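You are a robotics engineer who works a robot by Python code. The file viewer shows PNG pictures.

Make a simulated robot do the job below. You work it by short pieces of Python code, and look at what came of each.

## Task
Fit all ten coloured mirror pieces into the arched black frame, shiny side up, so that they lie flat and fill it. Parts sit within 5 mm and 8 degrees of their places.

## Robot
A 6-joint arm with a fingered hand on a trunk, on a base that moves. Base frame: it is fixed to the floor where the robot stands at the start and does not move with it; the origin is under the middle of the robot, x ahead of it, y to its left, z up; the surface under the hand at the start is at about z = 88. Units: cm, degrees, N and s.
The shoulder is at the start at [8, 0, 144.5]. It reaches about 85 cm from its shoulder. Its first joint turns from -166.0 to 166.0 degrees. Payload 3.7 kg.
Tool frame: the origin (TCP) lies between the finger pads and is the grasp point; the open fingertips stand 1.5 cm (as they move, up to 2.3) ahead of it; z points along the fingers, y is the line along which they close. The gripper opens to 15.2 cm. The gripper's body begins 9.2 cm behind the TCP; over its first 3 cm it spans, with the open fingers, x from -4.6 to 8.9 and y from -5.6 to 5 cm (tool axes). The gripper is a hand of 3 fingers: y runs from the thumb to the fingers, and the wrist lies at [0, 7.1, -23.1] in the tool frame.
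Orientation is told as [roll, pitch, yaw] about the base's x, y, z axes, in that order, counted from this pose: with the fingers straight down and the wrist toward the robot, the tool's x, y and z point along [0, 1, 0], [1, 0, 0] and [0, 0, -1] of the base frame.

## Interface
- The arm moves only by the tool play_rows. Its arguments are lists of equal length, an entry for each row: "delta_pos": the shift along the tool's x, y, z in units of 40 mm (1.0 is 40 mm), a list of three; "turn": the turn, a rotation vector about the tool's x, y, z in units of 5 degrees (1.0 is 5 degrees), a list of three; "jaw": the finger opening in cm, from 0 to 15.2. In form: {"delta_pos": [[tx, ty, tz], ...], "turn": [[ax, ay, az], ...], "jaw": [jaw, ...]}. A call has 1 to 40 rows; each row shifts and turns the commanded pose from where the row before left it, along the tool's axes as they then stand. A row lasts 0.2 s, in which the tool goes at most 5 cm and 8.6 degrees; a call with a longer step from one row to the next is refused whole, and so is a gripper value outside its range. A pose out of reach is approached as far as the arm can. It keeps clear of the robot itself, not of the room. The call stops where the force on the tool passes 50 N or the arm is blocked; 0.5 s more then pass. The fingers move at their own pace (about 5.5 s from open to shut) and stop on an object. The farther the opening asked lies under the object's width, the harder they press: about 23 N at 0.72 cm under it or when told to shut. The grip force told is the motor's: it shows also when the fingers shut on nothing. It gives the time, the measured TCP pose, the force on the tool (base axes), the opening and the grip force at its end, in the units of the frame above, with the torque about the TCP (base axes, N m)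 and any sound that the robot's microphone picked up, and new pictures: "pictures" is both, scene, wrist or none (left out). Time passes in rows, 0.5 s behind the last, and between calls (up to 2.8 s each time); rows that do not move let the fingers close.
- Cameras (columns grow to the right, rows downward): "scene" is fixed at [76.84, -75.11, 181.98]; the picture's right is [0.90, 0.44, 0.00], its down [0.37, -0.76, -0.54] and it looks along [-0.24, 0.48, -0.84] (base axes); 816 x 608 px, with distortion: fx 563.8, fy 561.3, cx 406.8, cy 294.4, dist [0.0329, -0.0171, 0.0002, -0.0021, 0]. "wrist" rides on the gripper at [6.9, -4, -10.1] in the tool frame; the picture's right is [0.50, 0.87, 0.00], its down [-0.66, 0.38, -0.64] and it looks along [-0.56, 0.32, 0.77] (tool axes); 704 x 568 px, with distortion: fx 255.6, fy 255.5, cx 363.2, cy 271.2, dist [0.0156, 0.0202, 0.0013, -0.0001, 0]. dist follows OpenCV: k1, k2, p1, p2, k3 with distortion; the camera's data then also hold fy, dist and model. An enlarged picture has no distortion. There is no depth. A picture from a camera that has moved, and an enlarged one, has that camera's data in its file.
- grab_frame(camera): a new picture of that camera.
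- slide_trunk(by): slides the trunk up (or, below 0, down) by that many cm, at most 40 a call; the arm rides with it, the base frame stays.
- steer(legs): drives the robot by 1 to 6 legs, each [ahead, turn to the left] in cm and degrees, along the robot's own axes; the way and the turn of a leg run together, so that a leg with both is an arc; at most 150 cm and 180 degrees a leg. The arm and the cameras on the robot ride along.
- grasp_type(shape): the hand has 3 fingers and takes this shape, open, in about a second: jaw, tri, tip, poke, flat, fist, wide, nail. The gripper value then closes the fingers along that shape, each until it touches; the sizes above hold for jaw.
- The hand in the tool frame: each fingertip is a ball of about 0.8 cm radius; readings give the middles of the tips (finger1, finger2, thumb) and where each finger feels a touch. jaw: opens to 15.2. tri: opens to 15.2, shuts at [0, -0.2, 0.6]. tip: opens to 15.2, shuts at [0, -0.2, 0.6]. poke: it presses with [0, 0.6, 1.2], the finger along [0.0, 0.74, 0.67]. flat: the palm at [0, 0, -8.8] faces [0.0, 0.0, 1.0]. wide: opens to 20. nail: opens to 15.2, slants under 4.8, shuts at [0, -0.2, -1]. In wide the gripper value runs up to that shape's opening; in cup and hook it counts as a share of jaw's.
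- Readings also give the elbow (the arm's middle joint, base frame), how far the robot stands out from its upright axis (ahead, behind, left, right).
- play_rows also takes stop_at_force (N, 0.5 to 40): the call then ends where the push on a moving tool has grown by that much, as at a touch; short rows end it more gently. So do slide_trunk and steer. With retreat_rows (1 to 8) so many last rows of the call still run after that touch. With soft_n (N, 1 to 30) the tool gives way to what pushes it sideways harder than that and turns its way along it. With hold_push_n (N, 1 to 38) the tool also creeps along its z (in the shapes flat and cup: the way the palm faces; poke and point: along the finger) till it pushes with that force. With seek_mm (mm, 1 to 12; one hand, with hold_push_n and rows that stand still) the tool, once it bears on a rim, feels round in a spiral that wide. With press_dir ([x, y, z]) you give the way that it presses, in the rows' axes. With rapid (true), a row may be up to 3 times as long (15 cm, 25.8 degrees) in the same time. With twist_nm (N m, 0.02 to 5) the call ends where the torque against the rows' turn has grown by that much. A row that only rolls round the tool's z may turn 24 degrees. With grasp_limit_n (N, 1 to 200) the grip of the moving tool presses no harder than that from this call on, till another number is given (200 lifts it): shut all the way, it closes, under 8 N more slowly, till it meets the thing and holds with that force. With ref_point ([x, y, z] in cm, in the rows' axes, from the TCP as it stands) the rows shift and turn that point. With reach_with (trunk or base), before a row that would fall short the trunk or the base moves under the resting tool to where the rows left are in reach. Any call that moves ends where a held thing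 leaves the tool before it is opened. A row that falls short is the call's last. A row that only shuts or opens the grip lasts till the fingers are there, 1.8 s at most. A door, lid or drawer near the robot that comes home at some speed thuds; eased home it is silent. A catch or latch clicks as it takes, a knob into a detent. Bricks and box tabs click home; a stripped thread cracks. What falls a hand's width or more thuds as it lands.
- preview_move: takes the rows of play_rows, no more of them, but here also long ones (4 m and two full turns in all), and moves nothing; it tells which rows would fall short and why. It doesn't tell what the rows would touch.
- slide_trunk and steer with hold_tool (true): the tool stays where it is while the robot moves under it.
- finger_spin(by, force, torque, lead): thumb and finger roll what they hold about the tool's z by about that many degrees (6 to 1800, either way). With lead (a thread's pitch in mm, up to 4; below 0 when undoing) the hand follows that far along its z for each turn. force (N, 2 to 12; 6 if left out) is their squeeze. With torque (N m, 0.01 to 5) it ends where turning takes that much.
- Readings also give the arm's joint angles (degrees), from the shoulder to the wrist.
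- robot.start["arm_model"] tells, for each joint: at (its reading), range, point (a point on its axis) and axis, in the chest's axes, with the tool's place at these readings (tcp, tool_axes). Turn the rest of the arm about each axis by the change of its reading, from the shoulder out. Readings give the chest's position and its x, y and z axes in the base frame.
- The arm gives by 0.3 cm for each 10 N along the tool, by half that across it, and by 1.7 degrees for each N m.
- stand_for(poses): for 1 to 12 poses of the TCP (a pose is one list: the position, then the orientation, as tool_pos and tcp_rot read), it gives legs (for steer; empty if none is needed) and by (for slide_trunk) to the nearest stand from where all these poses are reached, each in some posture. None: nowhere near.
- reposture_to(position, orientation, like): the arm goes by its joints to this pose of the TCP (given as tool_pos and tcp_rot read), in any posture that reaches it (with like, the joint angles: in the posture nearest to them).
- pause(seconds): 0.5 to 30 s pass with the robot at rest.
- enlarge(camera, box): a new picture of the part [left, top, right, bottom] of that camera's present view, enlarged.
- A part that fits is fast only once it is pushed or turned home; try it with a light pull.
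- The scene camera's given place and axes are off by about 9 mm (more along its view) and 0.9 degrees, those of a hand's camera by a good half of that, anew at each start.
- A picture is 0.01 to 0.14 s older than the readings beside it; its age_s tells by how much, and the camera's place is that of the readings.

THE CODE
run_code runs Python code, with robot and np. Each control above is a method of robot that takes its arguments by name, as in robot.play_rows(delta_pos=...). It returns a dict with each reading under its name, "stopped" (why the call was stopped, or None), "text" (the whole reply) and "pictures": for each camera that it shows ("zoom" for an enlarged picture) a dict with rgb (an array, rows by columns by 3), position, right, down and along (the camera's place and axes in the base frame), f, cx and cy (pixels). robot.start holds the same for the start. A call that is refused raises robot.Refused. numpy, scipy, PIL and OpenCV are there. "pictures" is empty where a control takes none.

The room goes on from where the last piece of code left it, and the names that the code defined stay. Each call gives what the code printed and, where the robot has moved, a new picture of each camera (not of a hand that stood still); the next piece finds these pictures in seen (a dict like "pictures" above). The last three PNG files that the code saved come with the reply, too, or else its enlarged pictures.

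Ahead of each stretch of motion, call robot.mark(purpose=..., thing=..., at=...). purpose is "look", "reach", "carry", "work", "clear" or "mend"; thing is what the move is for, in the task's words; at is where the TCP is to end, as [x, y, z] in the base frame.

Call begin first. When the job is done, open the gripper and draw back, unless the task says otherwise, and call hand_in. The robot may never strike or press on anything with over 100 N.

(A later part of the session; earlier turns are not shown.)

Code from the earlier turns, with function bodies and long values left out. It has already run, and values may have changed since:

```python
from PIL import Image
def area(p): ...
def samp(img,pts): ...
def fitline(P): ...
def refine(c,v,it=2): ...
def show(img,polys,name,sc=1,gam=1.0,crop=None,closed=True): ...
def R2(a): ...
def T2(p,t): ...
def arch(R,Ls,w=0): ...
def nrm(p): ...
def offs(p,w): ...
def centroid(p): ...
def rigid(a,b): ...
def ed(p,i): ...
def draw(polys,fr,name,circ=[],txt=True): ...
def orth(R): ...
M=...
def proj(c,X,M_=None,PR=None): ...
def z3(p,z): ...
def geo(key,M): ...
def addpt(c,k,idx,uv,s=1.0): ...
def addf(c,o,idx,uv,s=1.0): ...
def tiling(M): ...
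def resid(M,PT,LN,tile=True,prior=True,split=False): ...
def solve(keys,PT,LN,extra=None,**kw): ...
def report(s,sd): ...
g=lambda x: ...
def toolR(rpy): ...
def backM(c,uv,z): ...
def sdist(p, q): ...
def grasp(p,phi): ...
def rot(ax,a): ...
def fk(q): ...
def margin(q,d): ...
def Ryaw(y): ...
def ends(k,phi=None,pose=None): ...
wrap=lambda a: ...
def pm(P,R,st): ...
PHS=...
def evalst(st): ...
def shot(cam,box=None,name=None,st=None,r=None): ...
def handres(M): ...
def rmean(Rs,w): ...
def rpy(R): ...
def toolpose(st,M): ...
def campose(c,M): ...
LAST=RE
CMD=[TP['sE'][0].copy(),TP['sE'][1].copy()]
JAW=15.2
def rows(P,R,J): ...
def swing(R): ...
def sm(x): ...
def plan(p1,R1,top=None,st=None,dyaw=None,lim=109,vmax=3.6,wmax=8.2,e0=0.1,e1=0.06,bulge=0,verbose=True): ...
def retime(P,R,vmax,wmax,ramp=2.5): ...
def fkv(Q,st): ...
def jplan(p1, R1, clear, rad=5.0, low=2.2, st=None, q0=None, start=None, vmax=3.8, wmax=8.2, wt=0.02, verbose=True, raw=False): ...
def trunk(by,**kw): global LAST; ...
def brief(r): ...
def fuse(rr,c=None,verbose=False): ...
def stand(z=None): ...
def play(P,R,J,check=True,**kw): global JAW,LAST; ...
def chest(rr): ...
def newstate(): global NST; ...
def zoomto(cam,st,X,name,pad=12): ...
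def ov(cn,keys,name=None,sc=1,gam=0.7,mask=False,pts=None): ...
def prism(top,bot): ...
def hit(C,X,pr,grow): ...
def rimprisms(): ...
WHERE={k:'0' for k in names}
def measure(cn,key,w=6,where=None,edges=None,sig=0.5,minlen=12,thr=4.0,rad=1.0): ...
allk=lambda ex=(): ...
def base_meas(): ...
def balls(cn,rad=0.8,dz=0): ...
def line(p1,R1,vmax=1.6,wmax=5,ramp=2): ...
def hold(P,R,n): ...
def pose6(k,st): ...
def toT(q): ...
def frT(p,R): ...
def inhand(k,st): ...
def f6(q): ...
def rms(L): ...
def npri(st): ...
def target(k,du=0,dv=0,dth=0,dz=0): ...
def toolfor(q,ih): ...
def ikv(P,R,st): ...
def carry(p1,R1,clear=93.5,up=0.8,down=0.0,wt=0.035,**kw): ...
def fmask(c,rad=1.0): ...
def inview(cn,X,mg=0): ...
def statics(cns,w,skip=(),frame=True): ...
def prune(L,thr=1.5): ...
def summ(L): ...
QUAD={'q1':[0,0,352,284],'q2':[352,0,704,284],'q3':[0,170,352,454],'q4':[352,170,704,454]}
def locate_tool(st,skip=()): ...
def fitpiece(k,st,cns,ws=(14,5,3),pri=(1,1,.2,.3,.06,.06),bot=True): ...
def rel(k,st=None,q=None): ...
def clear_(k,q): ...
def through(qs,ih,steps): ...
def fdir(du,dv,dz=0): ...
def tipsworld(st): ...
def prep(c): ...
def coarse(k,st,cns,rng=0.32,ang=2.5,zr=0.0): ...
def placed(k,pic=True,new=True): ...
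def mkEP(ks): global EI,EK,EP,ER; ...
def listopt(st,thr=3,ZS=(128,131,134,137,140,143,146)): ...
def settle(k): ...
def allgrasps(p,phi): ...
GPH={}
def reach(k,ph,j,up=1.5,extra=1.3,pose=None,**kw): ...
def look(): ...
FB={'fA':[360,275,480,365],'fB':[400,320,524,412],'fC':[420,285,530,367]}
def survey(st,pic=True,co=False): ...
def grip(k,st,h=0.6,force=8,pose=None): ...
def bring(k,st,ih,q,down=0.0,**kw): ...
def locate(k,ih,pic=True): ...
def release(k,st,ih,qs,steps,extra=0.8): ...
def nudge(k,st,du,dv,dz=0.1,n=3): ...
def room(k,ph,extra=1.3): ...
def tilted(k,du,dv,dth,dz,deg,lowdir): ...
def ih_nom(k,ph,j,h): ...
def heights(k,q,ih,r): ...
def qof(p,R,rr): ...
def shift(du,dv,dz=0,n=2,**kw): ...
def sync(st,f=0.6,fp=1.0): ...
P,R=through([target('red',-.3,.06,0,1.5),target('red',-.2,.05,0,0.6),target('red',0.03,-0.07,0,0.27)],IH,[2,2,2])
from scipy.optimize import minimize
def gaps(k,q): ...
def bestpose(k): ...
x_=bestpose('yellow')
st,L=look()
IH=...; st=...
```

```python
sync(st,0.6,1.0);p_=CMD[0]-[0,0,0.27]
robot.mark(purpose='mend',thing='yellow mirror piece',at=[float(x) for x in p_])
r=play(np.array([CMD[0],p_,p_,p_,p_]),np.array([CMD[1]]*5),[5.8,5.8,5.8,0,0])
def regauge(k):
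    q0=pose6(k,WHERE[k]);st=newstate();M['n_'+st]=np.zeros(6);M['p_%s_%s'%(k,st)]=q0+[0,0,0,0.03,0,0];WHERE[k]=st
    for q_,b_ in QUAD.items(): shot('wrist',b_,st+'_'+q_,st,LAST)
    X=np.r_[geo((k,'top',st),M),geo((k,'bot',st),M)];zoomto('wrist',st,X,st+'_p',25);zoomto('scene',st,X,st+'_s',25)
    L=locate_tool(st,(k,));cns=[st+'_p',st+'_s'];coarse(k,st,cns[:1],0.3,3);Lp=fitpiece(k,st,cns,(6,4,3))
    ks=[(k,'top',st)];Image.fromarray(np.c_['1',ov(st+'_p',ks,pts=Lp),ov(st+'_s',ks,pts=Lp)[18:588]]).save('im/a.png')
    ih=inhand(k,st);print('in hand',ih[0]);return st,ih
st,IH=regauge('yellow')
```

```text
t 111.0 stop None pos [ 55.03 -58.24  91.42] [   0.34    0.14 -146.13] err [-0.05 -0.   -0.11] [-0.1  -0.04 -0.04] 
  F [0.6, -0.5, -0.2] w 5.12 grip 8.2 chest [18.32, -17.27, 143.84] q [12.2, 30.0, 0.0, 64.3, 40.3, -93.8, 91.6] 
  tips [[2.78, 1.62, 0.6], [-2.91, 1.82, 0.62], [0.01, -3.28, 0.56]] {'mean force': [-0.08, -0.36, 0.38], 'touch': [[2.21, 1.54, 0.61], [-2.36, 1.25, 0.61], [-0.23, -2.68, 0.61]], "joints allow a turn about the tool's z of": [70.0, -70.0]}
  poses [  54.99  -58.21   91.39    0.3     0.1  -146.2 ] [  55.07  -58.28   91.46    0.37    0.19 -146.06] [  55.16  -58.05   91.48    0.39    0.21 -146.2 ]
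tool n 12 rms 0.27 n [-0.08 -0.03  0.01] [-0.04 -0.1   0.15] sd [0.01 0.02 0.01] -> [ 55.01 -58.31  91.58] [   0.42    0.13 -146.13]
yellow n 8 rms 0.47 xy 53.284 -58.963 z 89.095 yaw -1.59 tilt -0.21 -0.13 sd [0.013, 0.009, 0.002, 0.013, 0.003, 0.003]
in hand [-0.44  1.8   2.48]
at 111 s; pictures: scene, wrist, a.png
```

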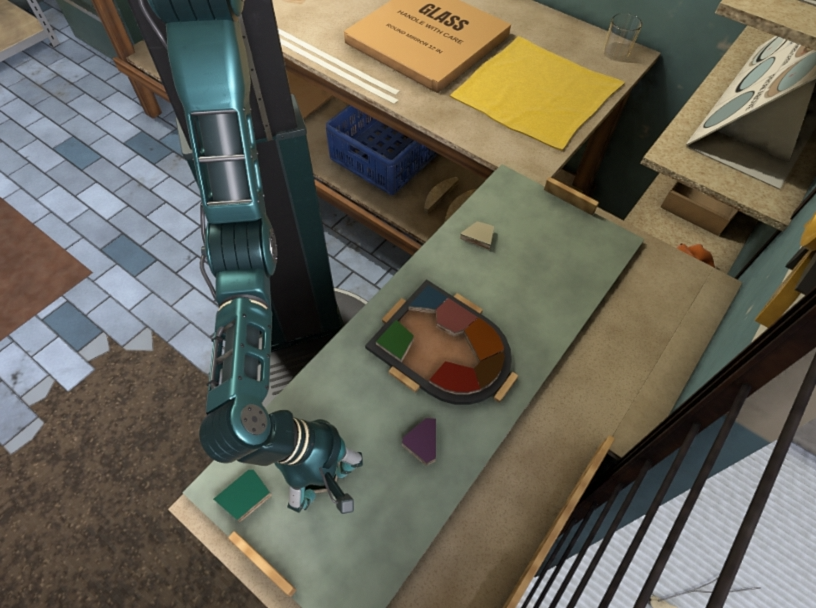

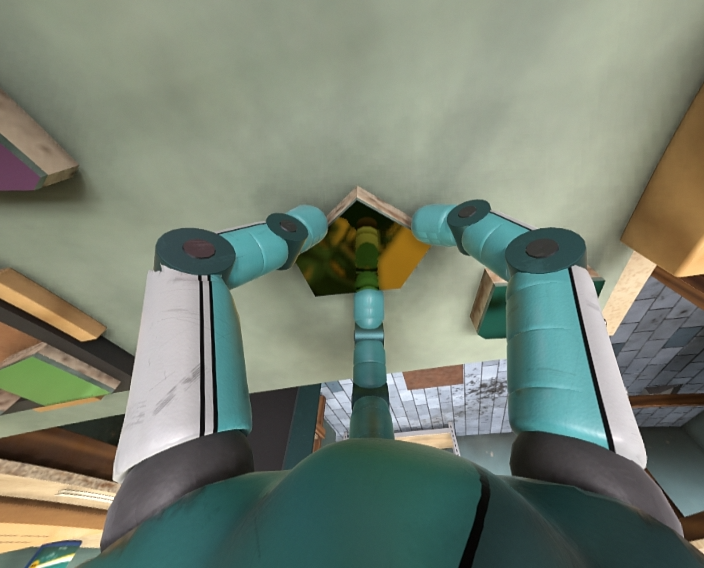

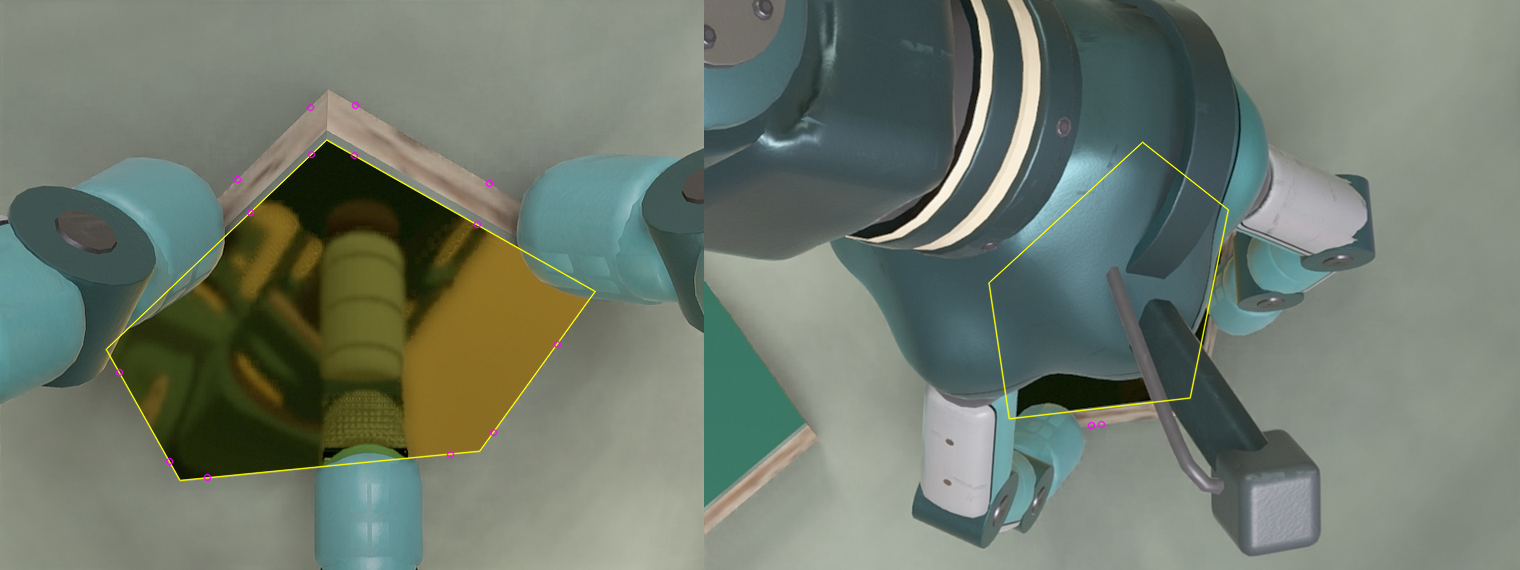

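```python
M['n_'+st][:]=[0,0,0,-0.02,-0.04,0.03]
print(clear_('yellow',target('yellow',-0.08,-0.01,0)))
r=bring('yellow',st,IH,target('yellow',-0.08,-0.01,0,2.35))
st,IH=locate('yellow',IH)
```

```text
{'wall0': -0.021, 'blue': 0.145, 'pink': 0.11, 'green': 0.114}
len 44 of 32 tilt 46 low 92.9 ztop 98.6 xmax 67 d [54.51 36.88] 
 q min [ -42.   -5.    0.   66.  -14. -110. -166.] max [ 12.  30.   0. 120.  40. -76.  93.] end [ -42.   -5.    0.  120.  -10.  -76. -166.]
rows 40 tilt 46.0
t 119.5 stop None pos [ 56.33 -26.67  94.24] [ -0.09  -0.16 161.72] err [ 0.01 -0.08 -0.05] [0.35 0.21 0.  ] 
  F [1.0, 0.1, -0.7] w 5.13 grip 7.5 chest [18.35, -17.27, 143.84] q [-41.9, -5.0, 0.0, 119.8, -9.8, -76.2, -165.9] 
  tips [[2.78, 1.62, 0.6], [-2.91, 1.82, 0.62], [0.01, -3.28, 0.56]] {'touch': [[2.14, 1.6, 0.63], [-2.38, 1.34, 0.62], [-0.17, -2.72, 0.62]], "joints allow a turn about the tool's z of": [70.0, 0.0]}
  poses [ 56.37 -26.71  94.26  -0.1   -0.1  161.7 ] [ 56.29 -26.64  94.23  -0.07  -0.23 161.74] [ 56.49 -26.54  94.3   -0.08  -0.12 161.69]
tool n 41 rms 0.29 n [-0.07  0.06  0.04] [-0.07 -0.03  0.01] sd [0.01 0.01 0.01] -> [ 56.29 -26.68  94.27] [ -0.    -0.19 161.75]
yellow n 9 rms 0.19 xy 54.703 -25.691 z 91.819 yaw -53.75 tilt 0.48 0.43 sd [0.006, 0.015, 0.002, 0.014, 0.003, 0.003]
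  yellow vs place: du -0.120 dv -0.083 dth -0.01 dz 2.356 tilt 0.48 0.43
   {'wall0': -0.062, 'blue': 0.187, 'pink': 0.187, 'green': 0.036}
  slip [-0.    0.01 -0.02] [-0.01  0.26 -0.04]
at 119 s; pictures: scene, wrist, a.png
```

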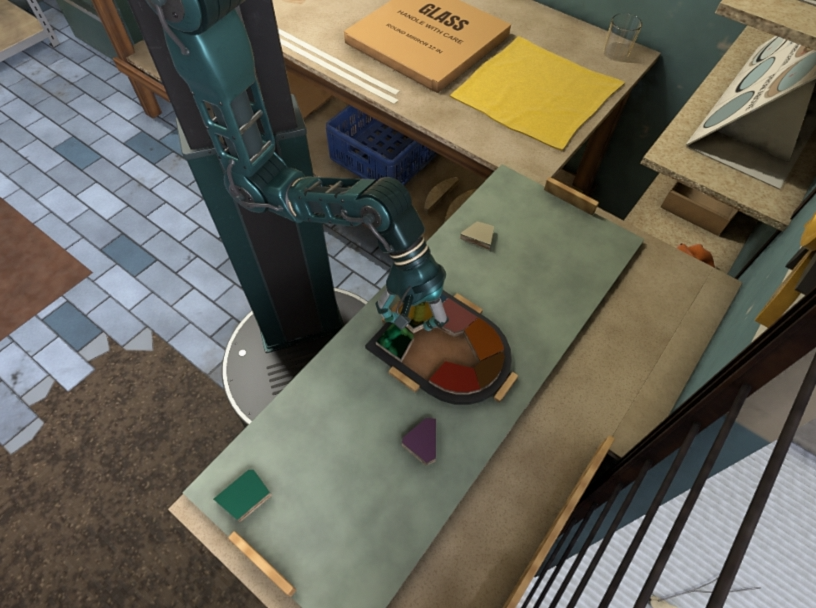

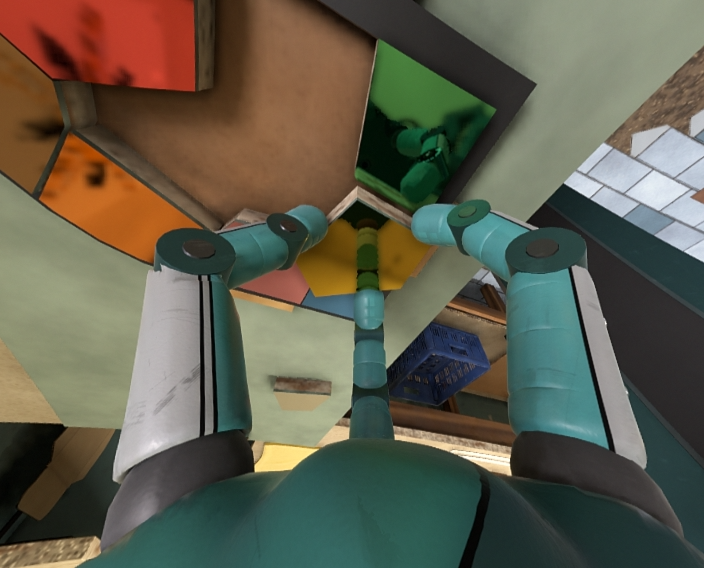

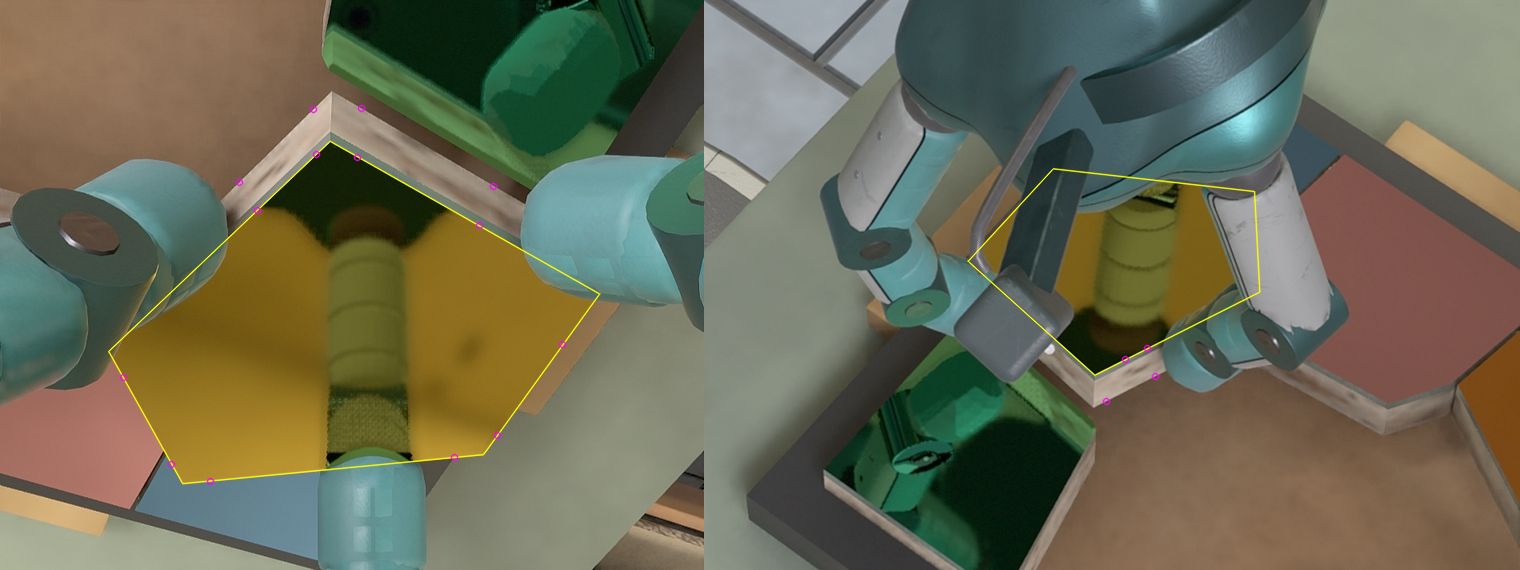

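```python
sync(st,0.6,0.75)
P,R=through([target('yellow',-.07,-.01,0,1.9),target('yellow',-.07,-.01,0,1.5),target('yellow',0.07,-0.07,0,1.16)],IH,[2,3,3])
r=play(P,R,0,stop_at_force=2.0)
st,IH=locate('yellow',IH);heights('yellow',pose6('yellow',st),IH,3.3)
```

```text
t 121.6 stop None pos [ 56.5  -26.62  93.18] [  0.41   0.15 161.89] err [0.05 0.06 0.1 ] [-0.01  0.23  0.13] 
  F [-0.4, -0.1, -0.5] w 5.18 grip 7.7 chest [18.33, -17.25, 143.84] q [-42.5, -5.4, 0.0, 117.7, -10.7, -73.5, -165.2] 
  tips [[2.78, 1.62, 0.6], [-2.91, 1.82, 0.62], [-0.1, -3.25, 0.53]] {'touch': [[2.15, 1.62, 0.62], [-2.41, 1.26, 0.62], [-0.21, -2.76, 0.42]], "joints allow a turn about the tool's z of": [80.0, 0.0]}
  poses [ 56.52 -26.65  93.2    0.4    0.1  161.9 ] [ 56.49 -26.6   93.17   0.42   0.19 161.88] [ 56.54 -26.48  93.19   0.52   0.18 161.97]
tool n 30 rms 0.65 n [-0.08  0.18 -0.03] [-0.03 -0.01  0.01] sd [0.01 0.   0.01] -> [ 56.48 -26.61  93.2 ] [  0.56   0.01 161.87]
yellow n 8 rms 0.19 xy 54.902 -25.647 z 90.735 yaw -53.59 tilt -0.33 -0.11 sd [0.006, 0.018, 0.002, 0.015, 0.004, 0.003]
  yellow vs place: du 0.065 dv 0.001 dth 0.15 dz 1.272 tilt -0.33 -0.11
   {'wall0': 0.124, 'blue': 0.198, 'pink': -0.016, 'green': 0.151}
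  slip [-0.01 -0.    0.01] [ 0.29 -0.49  0.04]
  nails [1.93 1.88 1.91] under [1.7, 1.7, 0] bottom [1.26 1.28 1.3  1.28 1.26] q [ -43.   -5.    0.  118.  -11.  -74. -165.] d 37.8 {'wall0': 0.124, 'blue': 0.198, 'pink': -0.016, 'green': 0.151}
at 122 s; pictures: scene, wrist, a.png
```

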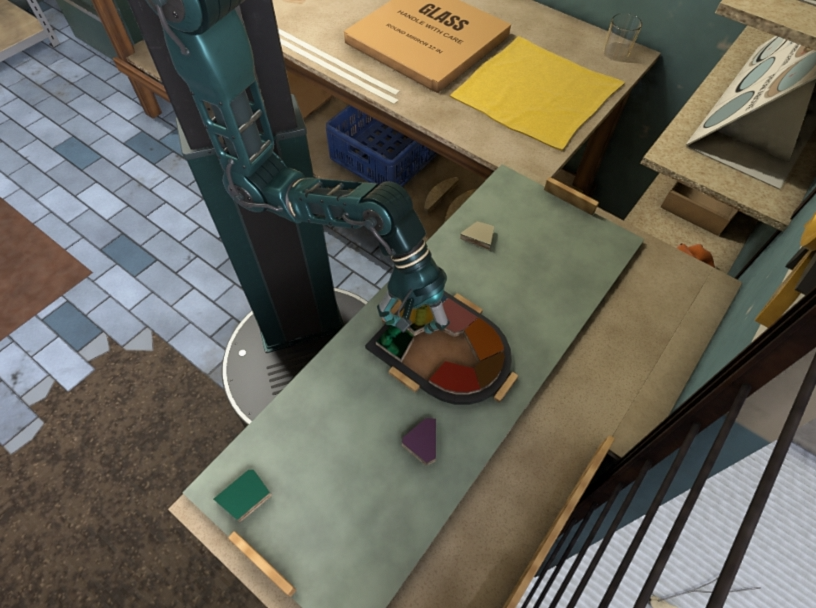

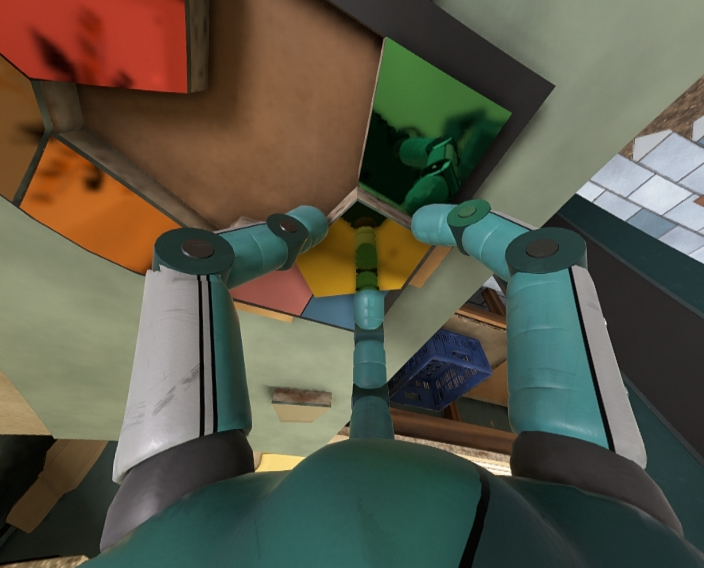

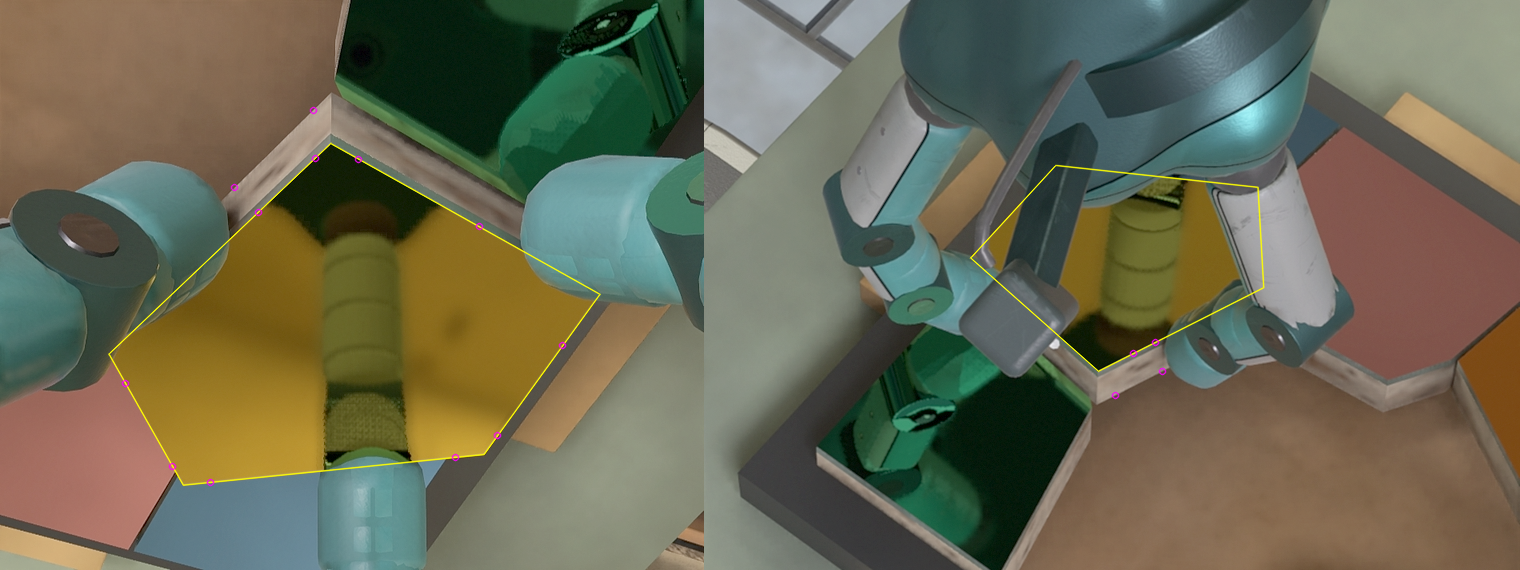

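```python
sync(st,0);shift(0.0,-0.04,-0.13,1)
st,IH=locate('yellow',IH);heights('yellow',pose6('yellow',st),IH,3.3)
if clear_('yellow',pose6('yellow',st))['wall0']>0.08:
    r=release('yellow',st,IH,[],[],0.9);st,L,Lp=placed('yellow')
```

```text
t 122.3 stop None pos [ 56.38 -26.58  93.05] [  0.42   0.15 161.87] err [-0.1   0.07 -0.02] [-0.02  0.24  0.11] 
  F [-0.3, -0.1, -0.1] w 5.16 grip 8.5 chest [18.32, -17.26, 143.84] q [-42.4, -5.6, 0.0, 117.6, -10.7, -73.2, -165.2] 
  tips [[2.78, 1.62, 0.6], [-2.91, 1.82, 0.62], [-0.1, -3.25, 0.53]] {'touch': [[2.2, 1.67, 0.61], [-2.42, 1.27, 0.61], [-0.25, -2.73, 0.51]], "joints allow a turn about the tool's z of": [80.0, 0.0]}
  poses [ 56.34 -26.65  93.06   0.4    0.1  161.9 ] [ 56.42 -26.51  93.05   0.44   0.19 161.84] [ 56.57 -26.6   93.1    0.44   0.22 161.87]
tool n 30 rms 0.62 n [-0.08  0.13 -0.01] [-0.03 -0.07  0.02] sd [0.01 0.01 0.01] -> [ 56.38 -26.65  93.08] [  0.53   0.06 161.86]
yellow n 8 rms 0.18 xy 54.804 -25.690 z 90.620 yaw -53.60 tilt -0.21 -0.14 sd [0.006, 0.017, 0.002, 0.014, 0.003, 0.003]
  yellow vs place: du -0.021 dv -0.062 dth 0.14 dz 1.156 tilt -0.21 -0.14
   {'wall0': 0.037, 'blue': 0.208, 'pink': 0.091, 'green': 0.077}
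  slip [ 0. -0. -0.] [0.05 0.11 0.  ]
  nails [1.81 1.76 1.79] under [1.7, 1.7, 0] bottom [1.15 1.16 1.18 1.17 1.16] q [ -42.   -6.    0.  118.  -11.  -73. -166.] d 37.8 {'wall0': 0.037, 'blue': 0.208, 'pink': 0.091, 'green': 0.077}
at 122 s; pictures: scene, wrist, a.png
```

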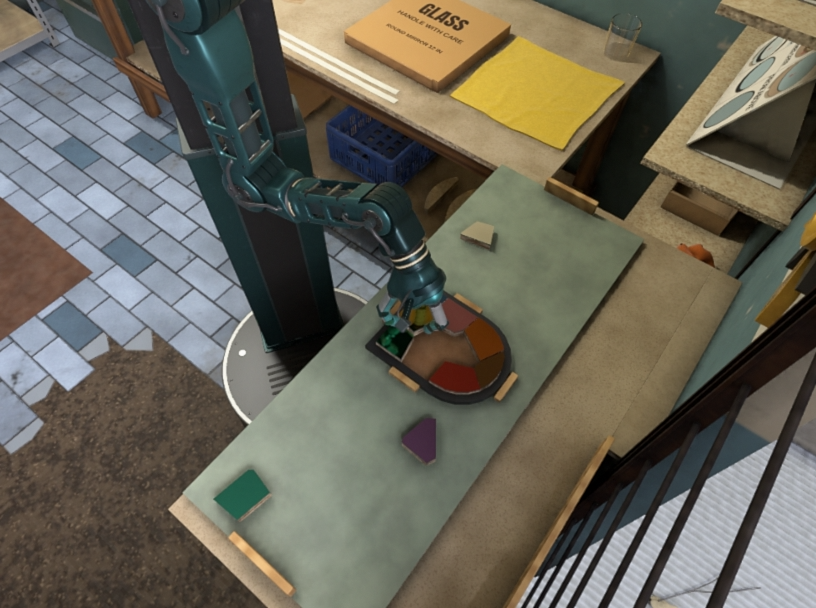

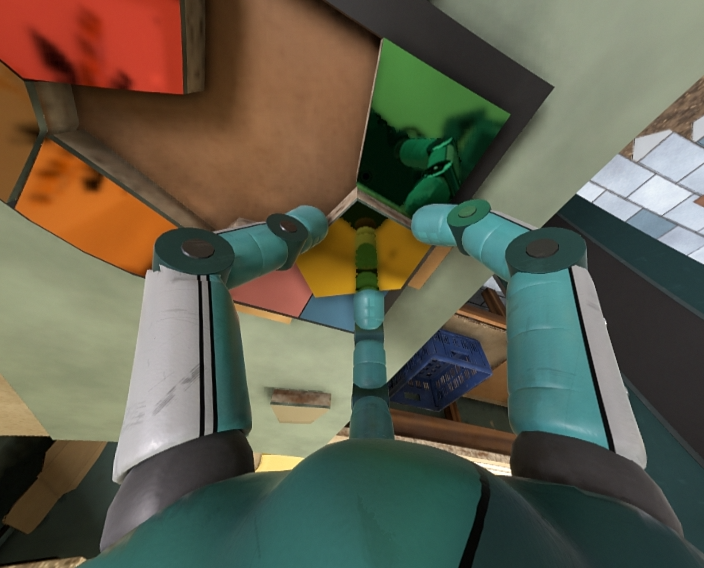

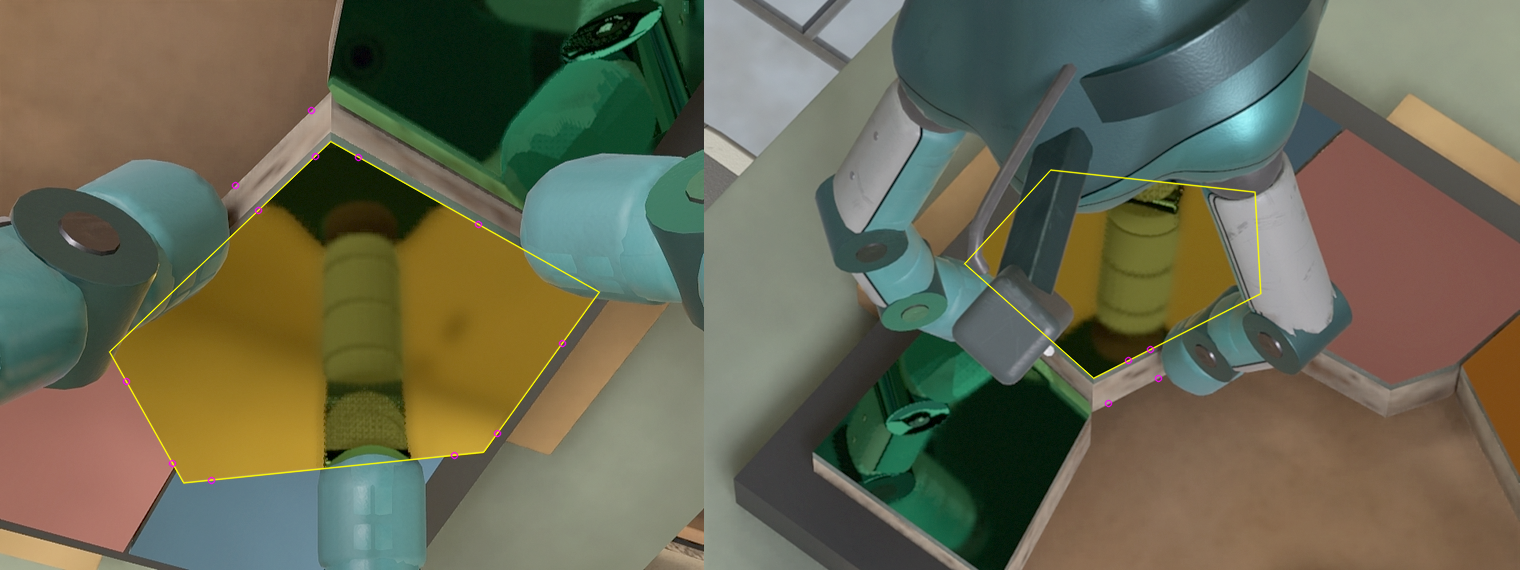

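```python
sync(st,0);shift(0.11,-0.01,0.0,1)
st,IH=locate('yellow',IH);heights('yellow',pose6('yellow',st),IH,3.3)
if clear_('yellow',pose6('yellow',st))['wall0']>0.07:
    r=release('yellow',st,IH,[],[],0.9);st,L,Lp=placed('yellow')
```

```text
t 123.0 stop None pos [ 56.58 -26.65  92.97] [  0.41   0.13 161.88] err [ 0.09  0.04 -0.11] [-0.01  0.25  0.12] 
  F [-1.0, 0.0, -1.0] w 5.16 grip 8.1 chest [18.33, -17.26, 143.84] q [-42.3, -5.4, 0.0, 117.3, -10.6, -73.1, -165.3] 
  tips [[2.78, 1.62, 0.6], [-2.91, 1.82, 0.62], [-0.1, -3.25, 0.53]] {'touch': [[2.17, 1.63, 0.67], [-2.37, 1.27, 0.58], [-0.16, -2.73, 0.48]], "joints allow a turn about the tool's z of": [80.0, 0.0]}
  poses [ 56.64 -26.61  92.96   0.4    0.1  161.9 ] [ 56.52 -26.69  92.99   0.42   0.17 161.87] [ 56.57 -26.45  93.09   0.5    0.21 161.86]
tool n 31 rms 0.64 n [-0.06  0.11 -0.01] [-0.06 -0.08  0.05] sd [0.01 0.01 0.01] -> [ 56.52 -26.7   93.05] [  0.52   0.06 161.87]
yellow n 8 rms 0.15 xy 54.942 -25.739 z 90.587 yaw -53.58 tilt -0.20 -0.14 sd [0.006, 0.017, 0.002, 0.014, 0.003, 0.003]
  yellow vs place: du 0.124 dv -0.081 dth 0.16 dz 1.123 tilt -0.20 -0.14
   {'wall0': 0.182, 'blue': 0.298, 'pink': -0.01, 'green': 0.077}
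  slip [ 0.  0. -0.] [-0.01  0.    0.01]
  nails [1.78 1.72 1.76] under [1.7, 1.7, 0] bottom [1.12 1.13 1.14 1.14 1.12] q [ -42.   -5.    0.  117.  -11.  -73. -165.] d 38.0 {'wall0': 0.182, 'blue': 0.298, 'pink': -0.01, 'green': 0.077}
t 124.1 stop None pos [ 56.58 -26.57  93.01] [  0.41   0.13 161.87] err [ 0.06  0.13 -0.03] [0.05 0.04 0.05] 
  F [0.5, 0.1, 0.5] w 6.02 grip 0.1 chest [18.32, -17.25, 143.84] q [-42.3, -5.4, 0.0, 117.4, -10.6, -73.2, -165.3] 
  tips [[3.42, 1.86, 0.52], [-3.36, 1.92, 0.59], [-0.03, -3.8, 0.6]] {'mean force': [-0.16, -0.15, -0.28], "joints allow a turn about the tool's z of": [80.0, 0.0]}
  poses [ 56.64 -26.61  92.98   0.4    0.1  161.9 ] [ 56.53 -26.54  93.04   0.42   0.17 161.85] [ 56.58 -26.46  93.11   0.49   0.24 161.85]
tool n 7 rms 0.09 n [-0.01  0.   -0.02] [-0.07 -0.13  0.02] sd [0.02 0.01 0.02] -> [ 56.52 -26.68  93.05] [  0.43   0.15 161.85]
yellow n 8 rms 0.13 xy 54.814 -25.760 z 89.458 yaw -52.37 tilt 0.05 -0.13 sd [0.006, 0.018, 0.002, 0.016, 0.004, 0.003]
  yellow vs place: du 0.003 dv -0.128 dth 1.37 dz -0.005 tilt 0.05 -0.13
{'wall0': 0.042, 'blue': 0.176, 'pink': 0.067, 'green': 0.002}
at 124 s; pictures: scene, wrist, a.png
```

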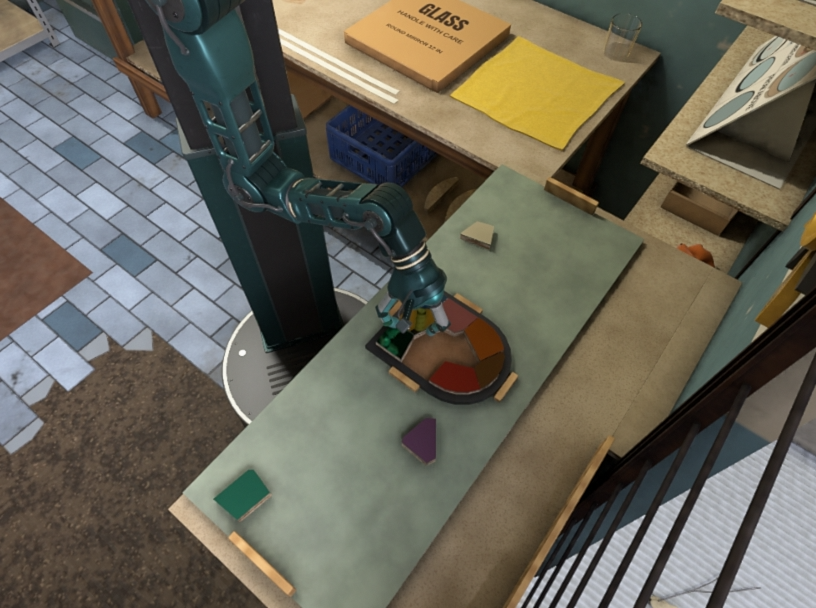

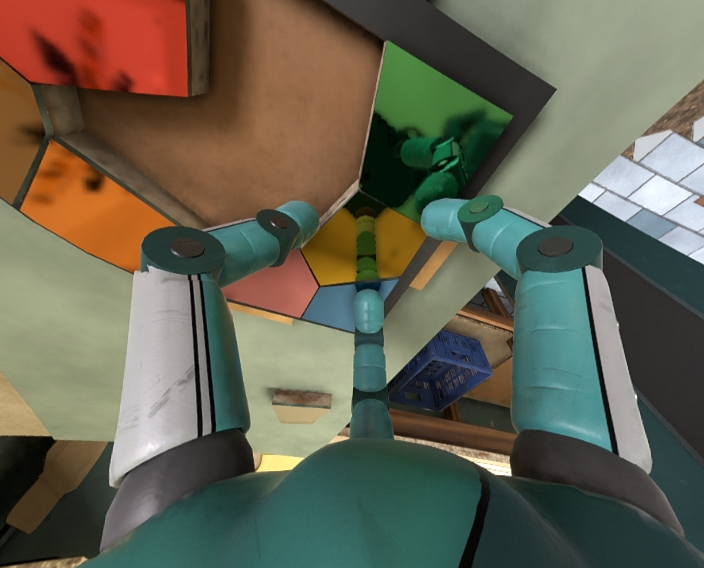

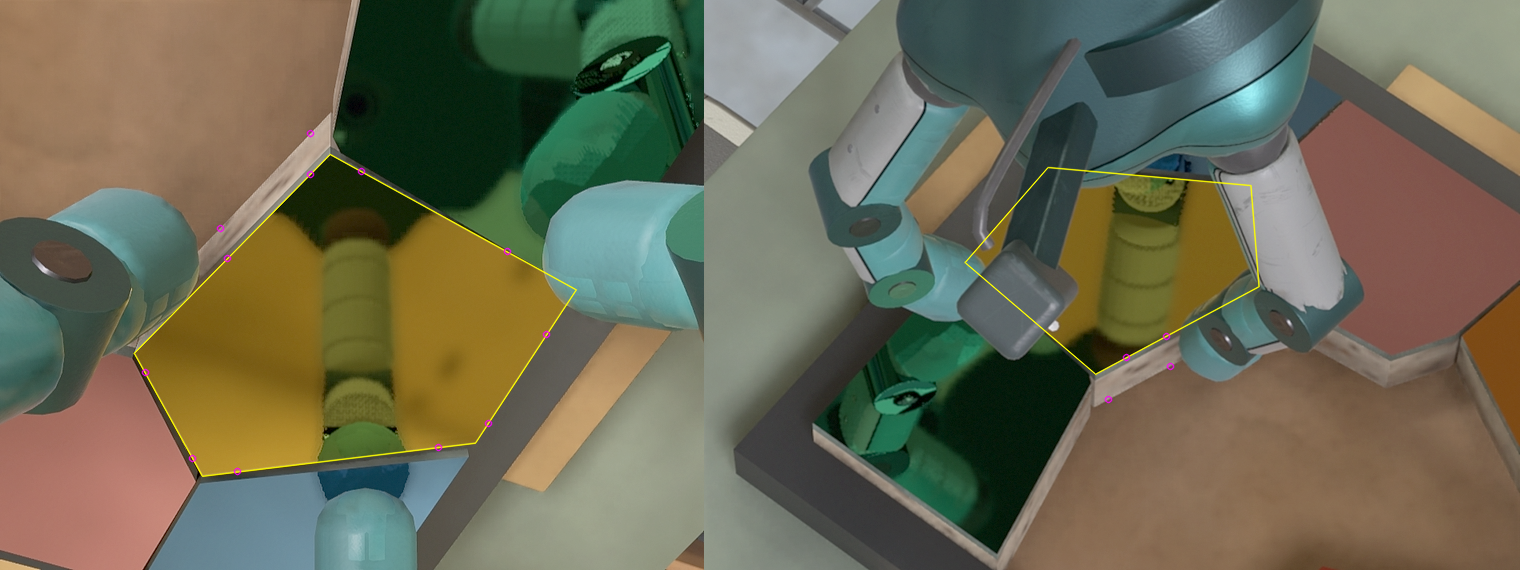

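```python
settle('yellow')
PHS['beige']=[28,32,35,38,41];PHS['teal']=[0,4,56,60,64];PHS['purple']=[55,62,70];mkEP(['beige','teal','purple']);listopt(stand(),-3,(143.8,146,147.5))
print(LAST['trunk travel left (down, up)'])
```

```text
(143.8, 146, 147.5)
beige 28 0 yaw -152>-163 q6 -174>148 [-3 -3 -3] [19 21 22] [2 4 1] [-15  10   3] 0.7
beige 28 2 yaw 87>76 q6 -54>-81 [-8 -4 -1] [1 5 7] [2 4 1] [-15  10   3] 0.7
beige 32 2 yaw 91>80 q6 -57>-84 [-6 -2  1] [3 7 9] [2 4 1] [-19   6  -1] 0.8
beige 35 2 yaw 94>83 q6 -60>-86 [-4 -1  2] [ 5  8 11] [2 4 1] [-22   3  -4] 0.7
beige 38 0 yaw -142>-153 q6 171>137 [0 0 0] [30 32 33] [2 4 1] [-25   0  -7] 0.6
beige 38 2 yaw 97>86 q6 -63>-89 [-3  1  3] [ 7 10 13] [2 4 1] [-25   0  -7] 0.6
beige 41 0 yaw -139>-150 q6 167>133 [3 4 4] [33 35 36] [2 4 1] [-28  -3 -10] 0.4
beige 41 2 yaw 100>89 q6 -65>-91 [-2  2  5] [ 8 12 14] [2 4 1] [-28  -3 -10] 0.4
teal 0 2 yaw 128>48 q6 164>-63 [6 6 7] [-9 -5 -2] [1 3 0] [ -2 -29  30] 1.0
teal 4 0 yaw -107>172 q6 37>171 [-2 -8 -9] [1 1 1] [1 3 0] [ -6 -33  26] 1.3
teal 4 2 yaw 132>52 q6 158>-67 [11 12 13] [-7 -3 -1] [1 3 0] [ -6 -33  26] 1.3
teal 56 2 yaw -175>104 q6 100>-112 [28 28 23] [21 25 27] [3 4 0] [ 35  16 -26] 0.8
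teal 60 2 yaw -171>108 q6 97>-116 [26 25 20] [23 27 30] [3 4 0] [ 31  12 -30] 0.9
teal 64 2 yaw -167>112 q6 96>-122 [24 23 18] [26 29 32] [3 4 0] [ 27   8 -34] 1.1
purple 55 0 yaw -160>-136 q6 119>120 [38 36 31] [29 33 36] [3 5 1] [ 5 18 -3] 2.1
purple 55 2 yaw 79>103 q6 -95>-104 [26 23 18] [20 24 26] [3 5 1] [ 5 18 -3] 2.1
purple 62 0 yaw -153>-129 q6 112>113 [35 32 27] [26 30 32] [3 5 1] [ -2  11 -10] 2.4
purple 62 2 yaw 86>110 q6 -102>-110 [30 27 21] [24 28 30] [3 5 1] [ -2  11 -10] 2.4
purple 70 0 yaw -145>-121 q6 104>106 [31 27 22] [22 25 28] [3 5 1] [-10   3 -18] 1.9
purple 70 2 yaw 94>118 q6 -110>-117 [34 31 25] [28 32 35] [3 5 1] [-10   3 -18] 1.9
[-79.9, 4.1]
at 124 s; pictures: none, as the robot has not moved
```

```python
sync(st)
robot.mark(purpose='clear',thing='yellow mirror piece',at=[float(x) for x in CMD[0]+[0,0,3.7]])
trunk(3.7)
reach('beige',35,2,up=0);st,L=look();survey(st,True,True);bestpose('beige');
```

```text
t 125.2 stop None pos [ 56.5  -26.64  96.64] [  0.39   0.13 161.86] err [-0.02  0.04 -0.11] [0.06 0.01 0.02] 
  F [0.8, 0.1, 0.9] w 5.94 grip 0.1 chest [18.22, -17.36, 147.68] q [-42.3, -5.5, 0.0, 117.2, -10.6, -72.9, -165.2] 
  tips [[3.42, 1.86, 0.52], [-3.36, 1.92, 0.59], [-0.03, -3.95, 0.6]] {}
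len 26 of 26 tilt 0 low 93.0 ztop 96.7 xmax 60 d [37.93 54.86] 
 q min [ -85.   -5.    0.   65.  -41. -114. -165.] max [-42.  28.   0. 117. -11. -73. -63.] end [ -85.   28.    0.   65.  -35. -114.  -63.]
rows 11 tilt 0.0
t 127.8 stop None pos [59.37 -1.36 93.58] [-0.18  0.33 94.7 ] err [-0.07 -0.06  0.12] [-0.31 -0.21  0.14] 
  F [0.1, -0.7, 0.1] w 5.94 grip 0.1 chest [18.21, -17.35, 147.67] q [-84.7, 27.5, 0.0, 64.9, -35.5, -113.6, -63.4] 
  tips [[3.42, 1.86, 0.52], [-3.36, 1.92, 0.59], [-0.03, -3.95, 0.6]] {"joints allow a turn about the tool's z of": [0.0, -110.0]}
  poses [59.43 -1.35 93.56 -0.2   0.3  94.7 ] [59.32 -1.38 93.59 -0.17  0.35 94.69] [59.47 -1.25 93.65 -0.16  0.21 94.68]
tool n 12 rms 0.35 n [ 0.02  0.01 -0.01] [ 0.03 -0.1  -0.05] sd [0.01 0.01 0.02] -> [59.42 -1.45 93.53] [-0.17  0.29 94.69]
frame n 14 rms 0.15 moved [-0.001, -0.001] 0.0
yellow n 10 rms 0.20 xy 54.808 -25.769 z 89.463 yaw -52.38 tilt 0.00 0.00 sd [0.005, 0.008, 0.002]
blue n 6 rms 0.93 xy 55.299 -20.006 z 89.463 yaw -86.20 tilt 0.00 0.00 sd [0.011, 0.019, 0.006]
pink n 15 rms 0.32 xy 60.830 -22.105 z 89.463 yaw -63.61 tilt 0.00 0.00 sd [0.005, 0.006, 0.002]
red n 12 rms 0.23 xy 66.234 -34.714 z 89.463 yaw 22.38 tilt 0.00 0.00 sd [0.006, 0.005, 0.002]
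brown n 11 rms 0.24 xy 73.714 -29.639 z 89.463 yaw -180.67 tilt 0.00 0.00 sd [0.004, 0.011, 0.002]
orange n 15 rms 0.23 xy 69.436 -25.816 z 89.463 yaw 96.89 tilt 0.00 0.00 sd [0.005, 0.004, 0.002]
green n 6 rms 0.76 xy 54.521 -32.993 z 89.463 yaw 70.28 tilt 0.00 0.00 sd [0.006, 0.011, 0.003]
  yellow vs place: du -0.001 dv -0.137 dth 1.35 dz 0.000 tilt 0.00 0.00
       {'wall0': 0.039, 'blue': 0.108, 'pink': 0.08, 'green': -0.019}
  blue vs place: du 0.050 dv 0.010 dth 0.68 dz 0.000 tilt 0.00 0.00
       {'wall0': 0.094, 'wall14': -0.003, 'yellow': 0.108, 'pink': -0.04}
  pink vs place: du -0.063 dv 0.044 dth -0.62 dz 0.000 tilt 0.00 0.00
       {'wall13': 0.268, 'wall14': -0.0, 'yellow': 0.08, 'blue': -0.04, 'orange': 0.089}
  red vs place: du 0.053 dv -0.050 dth 0.31 dz 0.000 tilt 0.00 0.00
       {'wall1': -0.001, 'wall2': -0.003, 'wall3': -0.006, 'wall4': -0.003, 'wall5': 0.002, 'wall6': -0.02, 'brown': 0.022}
  brown vs place: du 0.033 dv -0.052 dth -1.02 dz 0.000 tilt 0.00 0.00
       {'wall5': 0.131, 'wall6': 0.054, 'wall7': 0.032, 'wall8': 0.013, 'wall9': -0.009, 'wall10': -0.007, 'wall11': 0.214, 'red': 0.022, 'orange': 0.158}
  orange vs place: du -0.017 dv 0.074 dth 0.20 dz 0.000 tilt 0.00 0.00
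       {'wall10': 0.024, 'wall11': 0.006, 'wall12': -0.005, 'wall13': -0.009, 'wall14': -0.005, 'pink': 0.089, 'brown': 0.158}
  green vs place: du -0.053 dv -0.022 dth 0.22 dz 0.000 tilt 0.00 0.00
       {'wall0': -0.012, 'wall1': 0.028, 'yellow': -0.019}
beige best [0.572, -0.34, 0.333] {'yellow': 0.678, 'pink': 0.486, 'red': 0.487, 'green': 0.493}
at 128 s; pictures: scene, wrist, f.png
```

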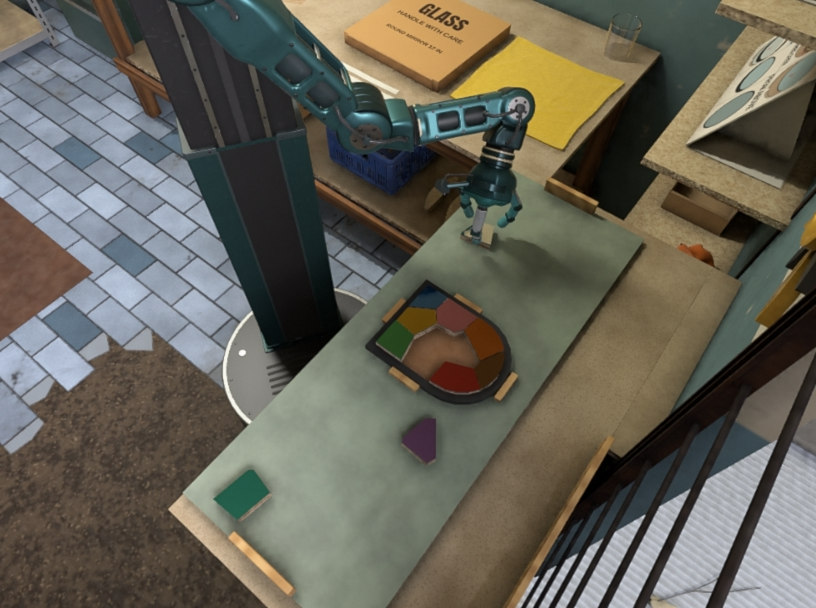

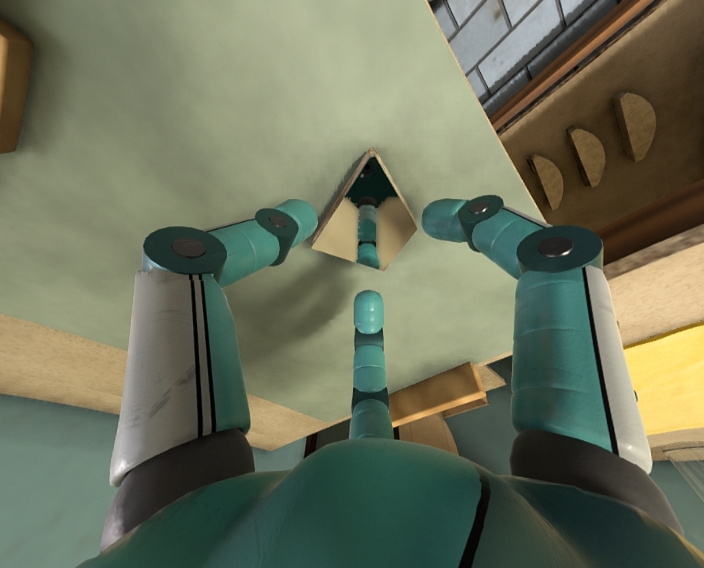

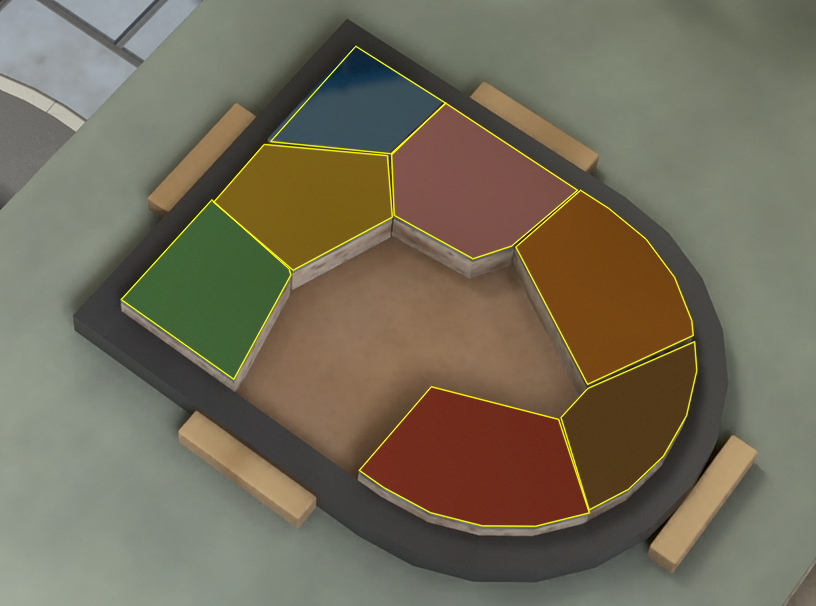

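```python
for k in ('blue','green'):
    ks=[x for x in M if x.startswith('p_'+k+'_f')];M[ks[-1]]=M[ks[-2]].copy()
    fitpiece(k,WHERE[k],[st+'_'+n_ for n_ in FB],(2,2),bot=False);rel(k,WHERE[k])
def grip(k,st,h=0.8,force=8,pose=None):
    ph,j=GPH[k];a,ya,b,yb,g=ends(k,ph,pose);sync(st,0.6,0.75)
    P,R=line(np.r_[a,M['zt'][0]+1.7+h],Ryaw(ya+120*j)[0],vmax=1.2);n=len(P);P,R=hold(P,R,3)
    r=play(P,R,[JAW]*(n+1)+[0,0],grasp_limit_n=force);return regauge(k)
st,IH=grip('beige',st,0.85)
for x in ((0,0,0),(-0.02,0.09,0),(-0.03,0.1,0.5),(0,0.12,0)): print(x,clear_('beige',target('beige',*x)))
for t_,dz in ((0,1.1),(6,0.7),(8,0.6)): heights('beige',tilted('beige',0,0.08,0,dz,t_,-25),IH,3.1)
heights('beige',tilted('beige',0.15,-0.1,0,2.3,6,-25),IH,3.1);room('beige',35);
```

```text
blue n 8 rms 0.49 xy 55.212 -19.933 z 89.463 yaw -87.10 tilt 0.00 0.00 sd [0.009, 0.008, 0.003]
  blue vs place: du -0.051 dv 0.063 dth -0.22 dz 0.000 tilt 0.00 0.00
green n 6 rms 0.67 xy 54.521 -32.992 z 89.463 yaw 70.27 tilt 0.00 0.00 sd [0.006, 0.011, 0.003]
  green vs place: du -0.053 dv -0.021 dth 0.21 dz 0.000 tilt 0.00 0.00
t 130.2 stop None pos [59.49 -1.18 91.37] [ 0.1  -0.23 94.31] err [ 0.05  0.13 -0.14] [ 0.22  0.12 -0.24] 
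  F [0.4, 0.5, 0.6] w 4.49 grip 7.8 chest [18.22, -17.34, 147.67] q [-84.5, 28.5, 0.0, 58.7, -33.6, -109.3, -60.0] 
  tips [[2.79, 1.61, 0.63], [-2.57, 1.54, 0.63], [-0.02, -2.98, 0.7]] {'mean force': [-0.14, 0.03, 0.22], 'touch': [[2.34, 1.4, 0.58], [-2.01, 1.39, 0.63], [0.04, -2.4, 0.61]], "joints allow a turn about the tool's z of": [20.0, -110.0]}
  poses [59.51 -1.15 91.41  0.1  -0.2  94.3 ] [59.47 -1.21 91.34  0.1  -0.26 94.32] [59.59 -1.02 91.26  0.11 -0.11 94.31]
Traceback (most recent call last):
  File "code36", line 38, in locate_tool
    L=statics(cns,w,skip);s,sd=solve(['n_'+st],[],L,npri(st),tile=False,prior=False)
                               ~~~~~^^^^^^^^^^^^^^^^^^^^^^^^^^^^^^^^^^^^^^^^^^^^^^^^
  File "code9", line 97, in solve
    s=least_squares(fn,np.concatenate([M[k].ravel() for k in keys]),loss='soft_l1',x_scale='jac',max_nfev=40)
  File "code9", line 95, in fn
    N=un(x);r=resid(N,PT,LN,**kw)
              ~~~~~^^^^^^^^^^^^^^
  File "code9", line 86, in resid
    return np.concatenate(r)
           ~~~~~~~~~~~~~~^^^
ValueError: need at least one array to concatenate
at 130 s; pictures: scene, wrist, 480_zoom.png, 481_zoom.png, 482_zoom.png
```

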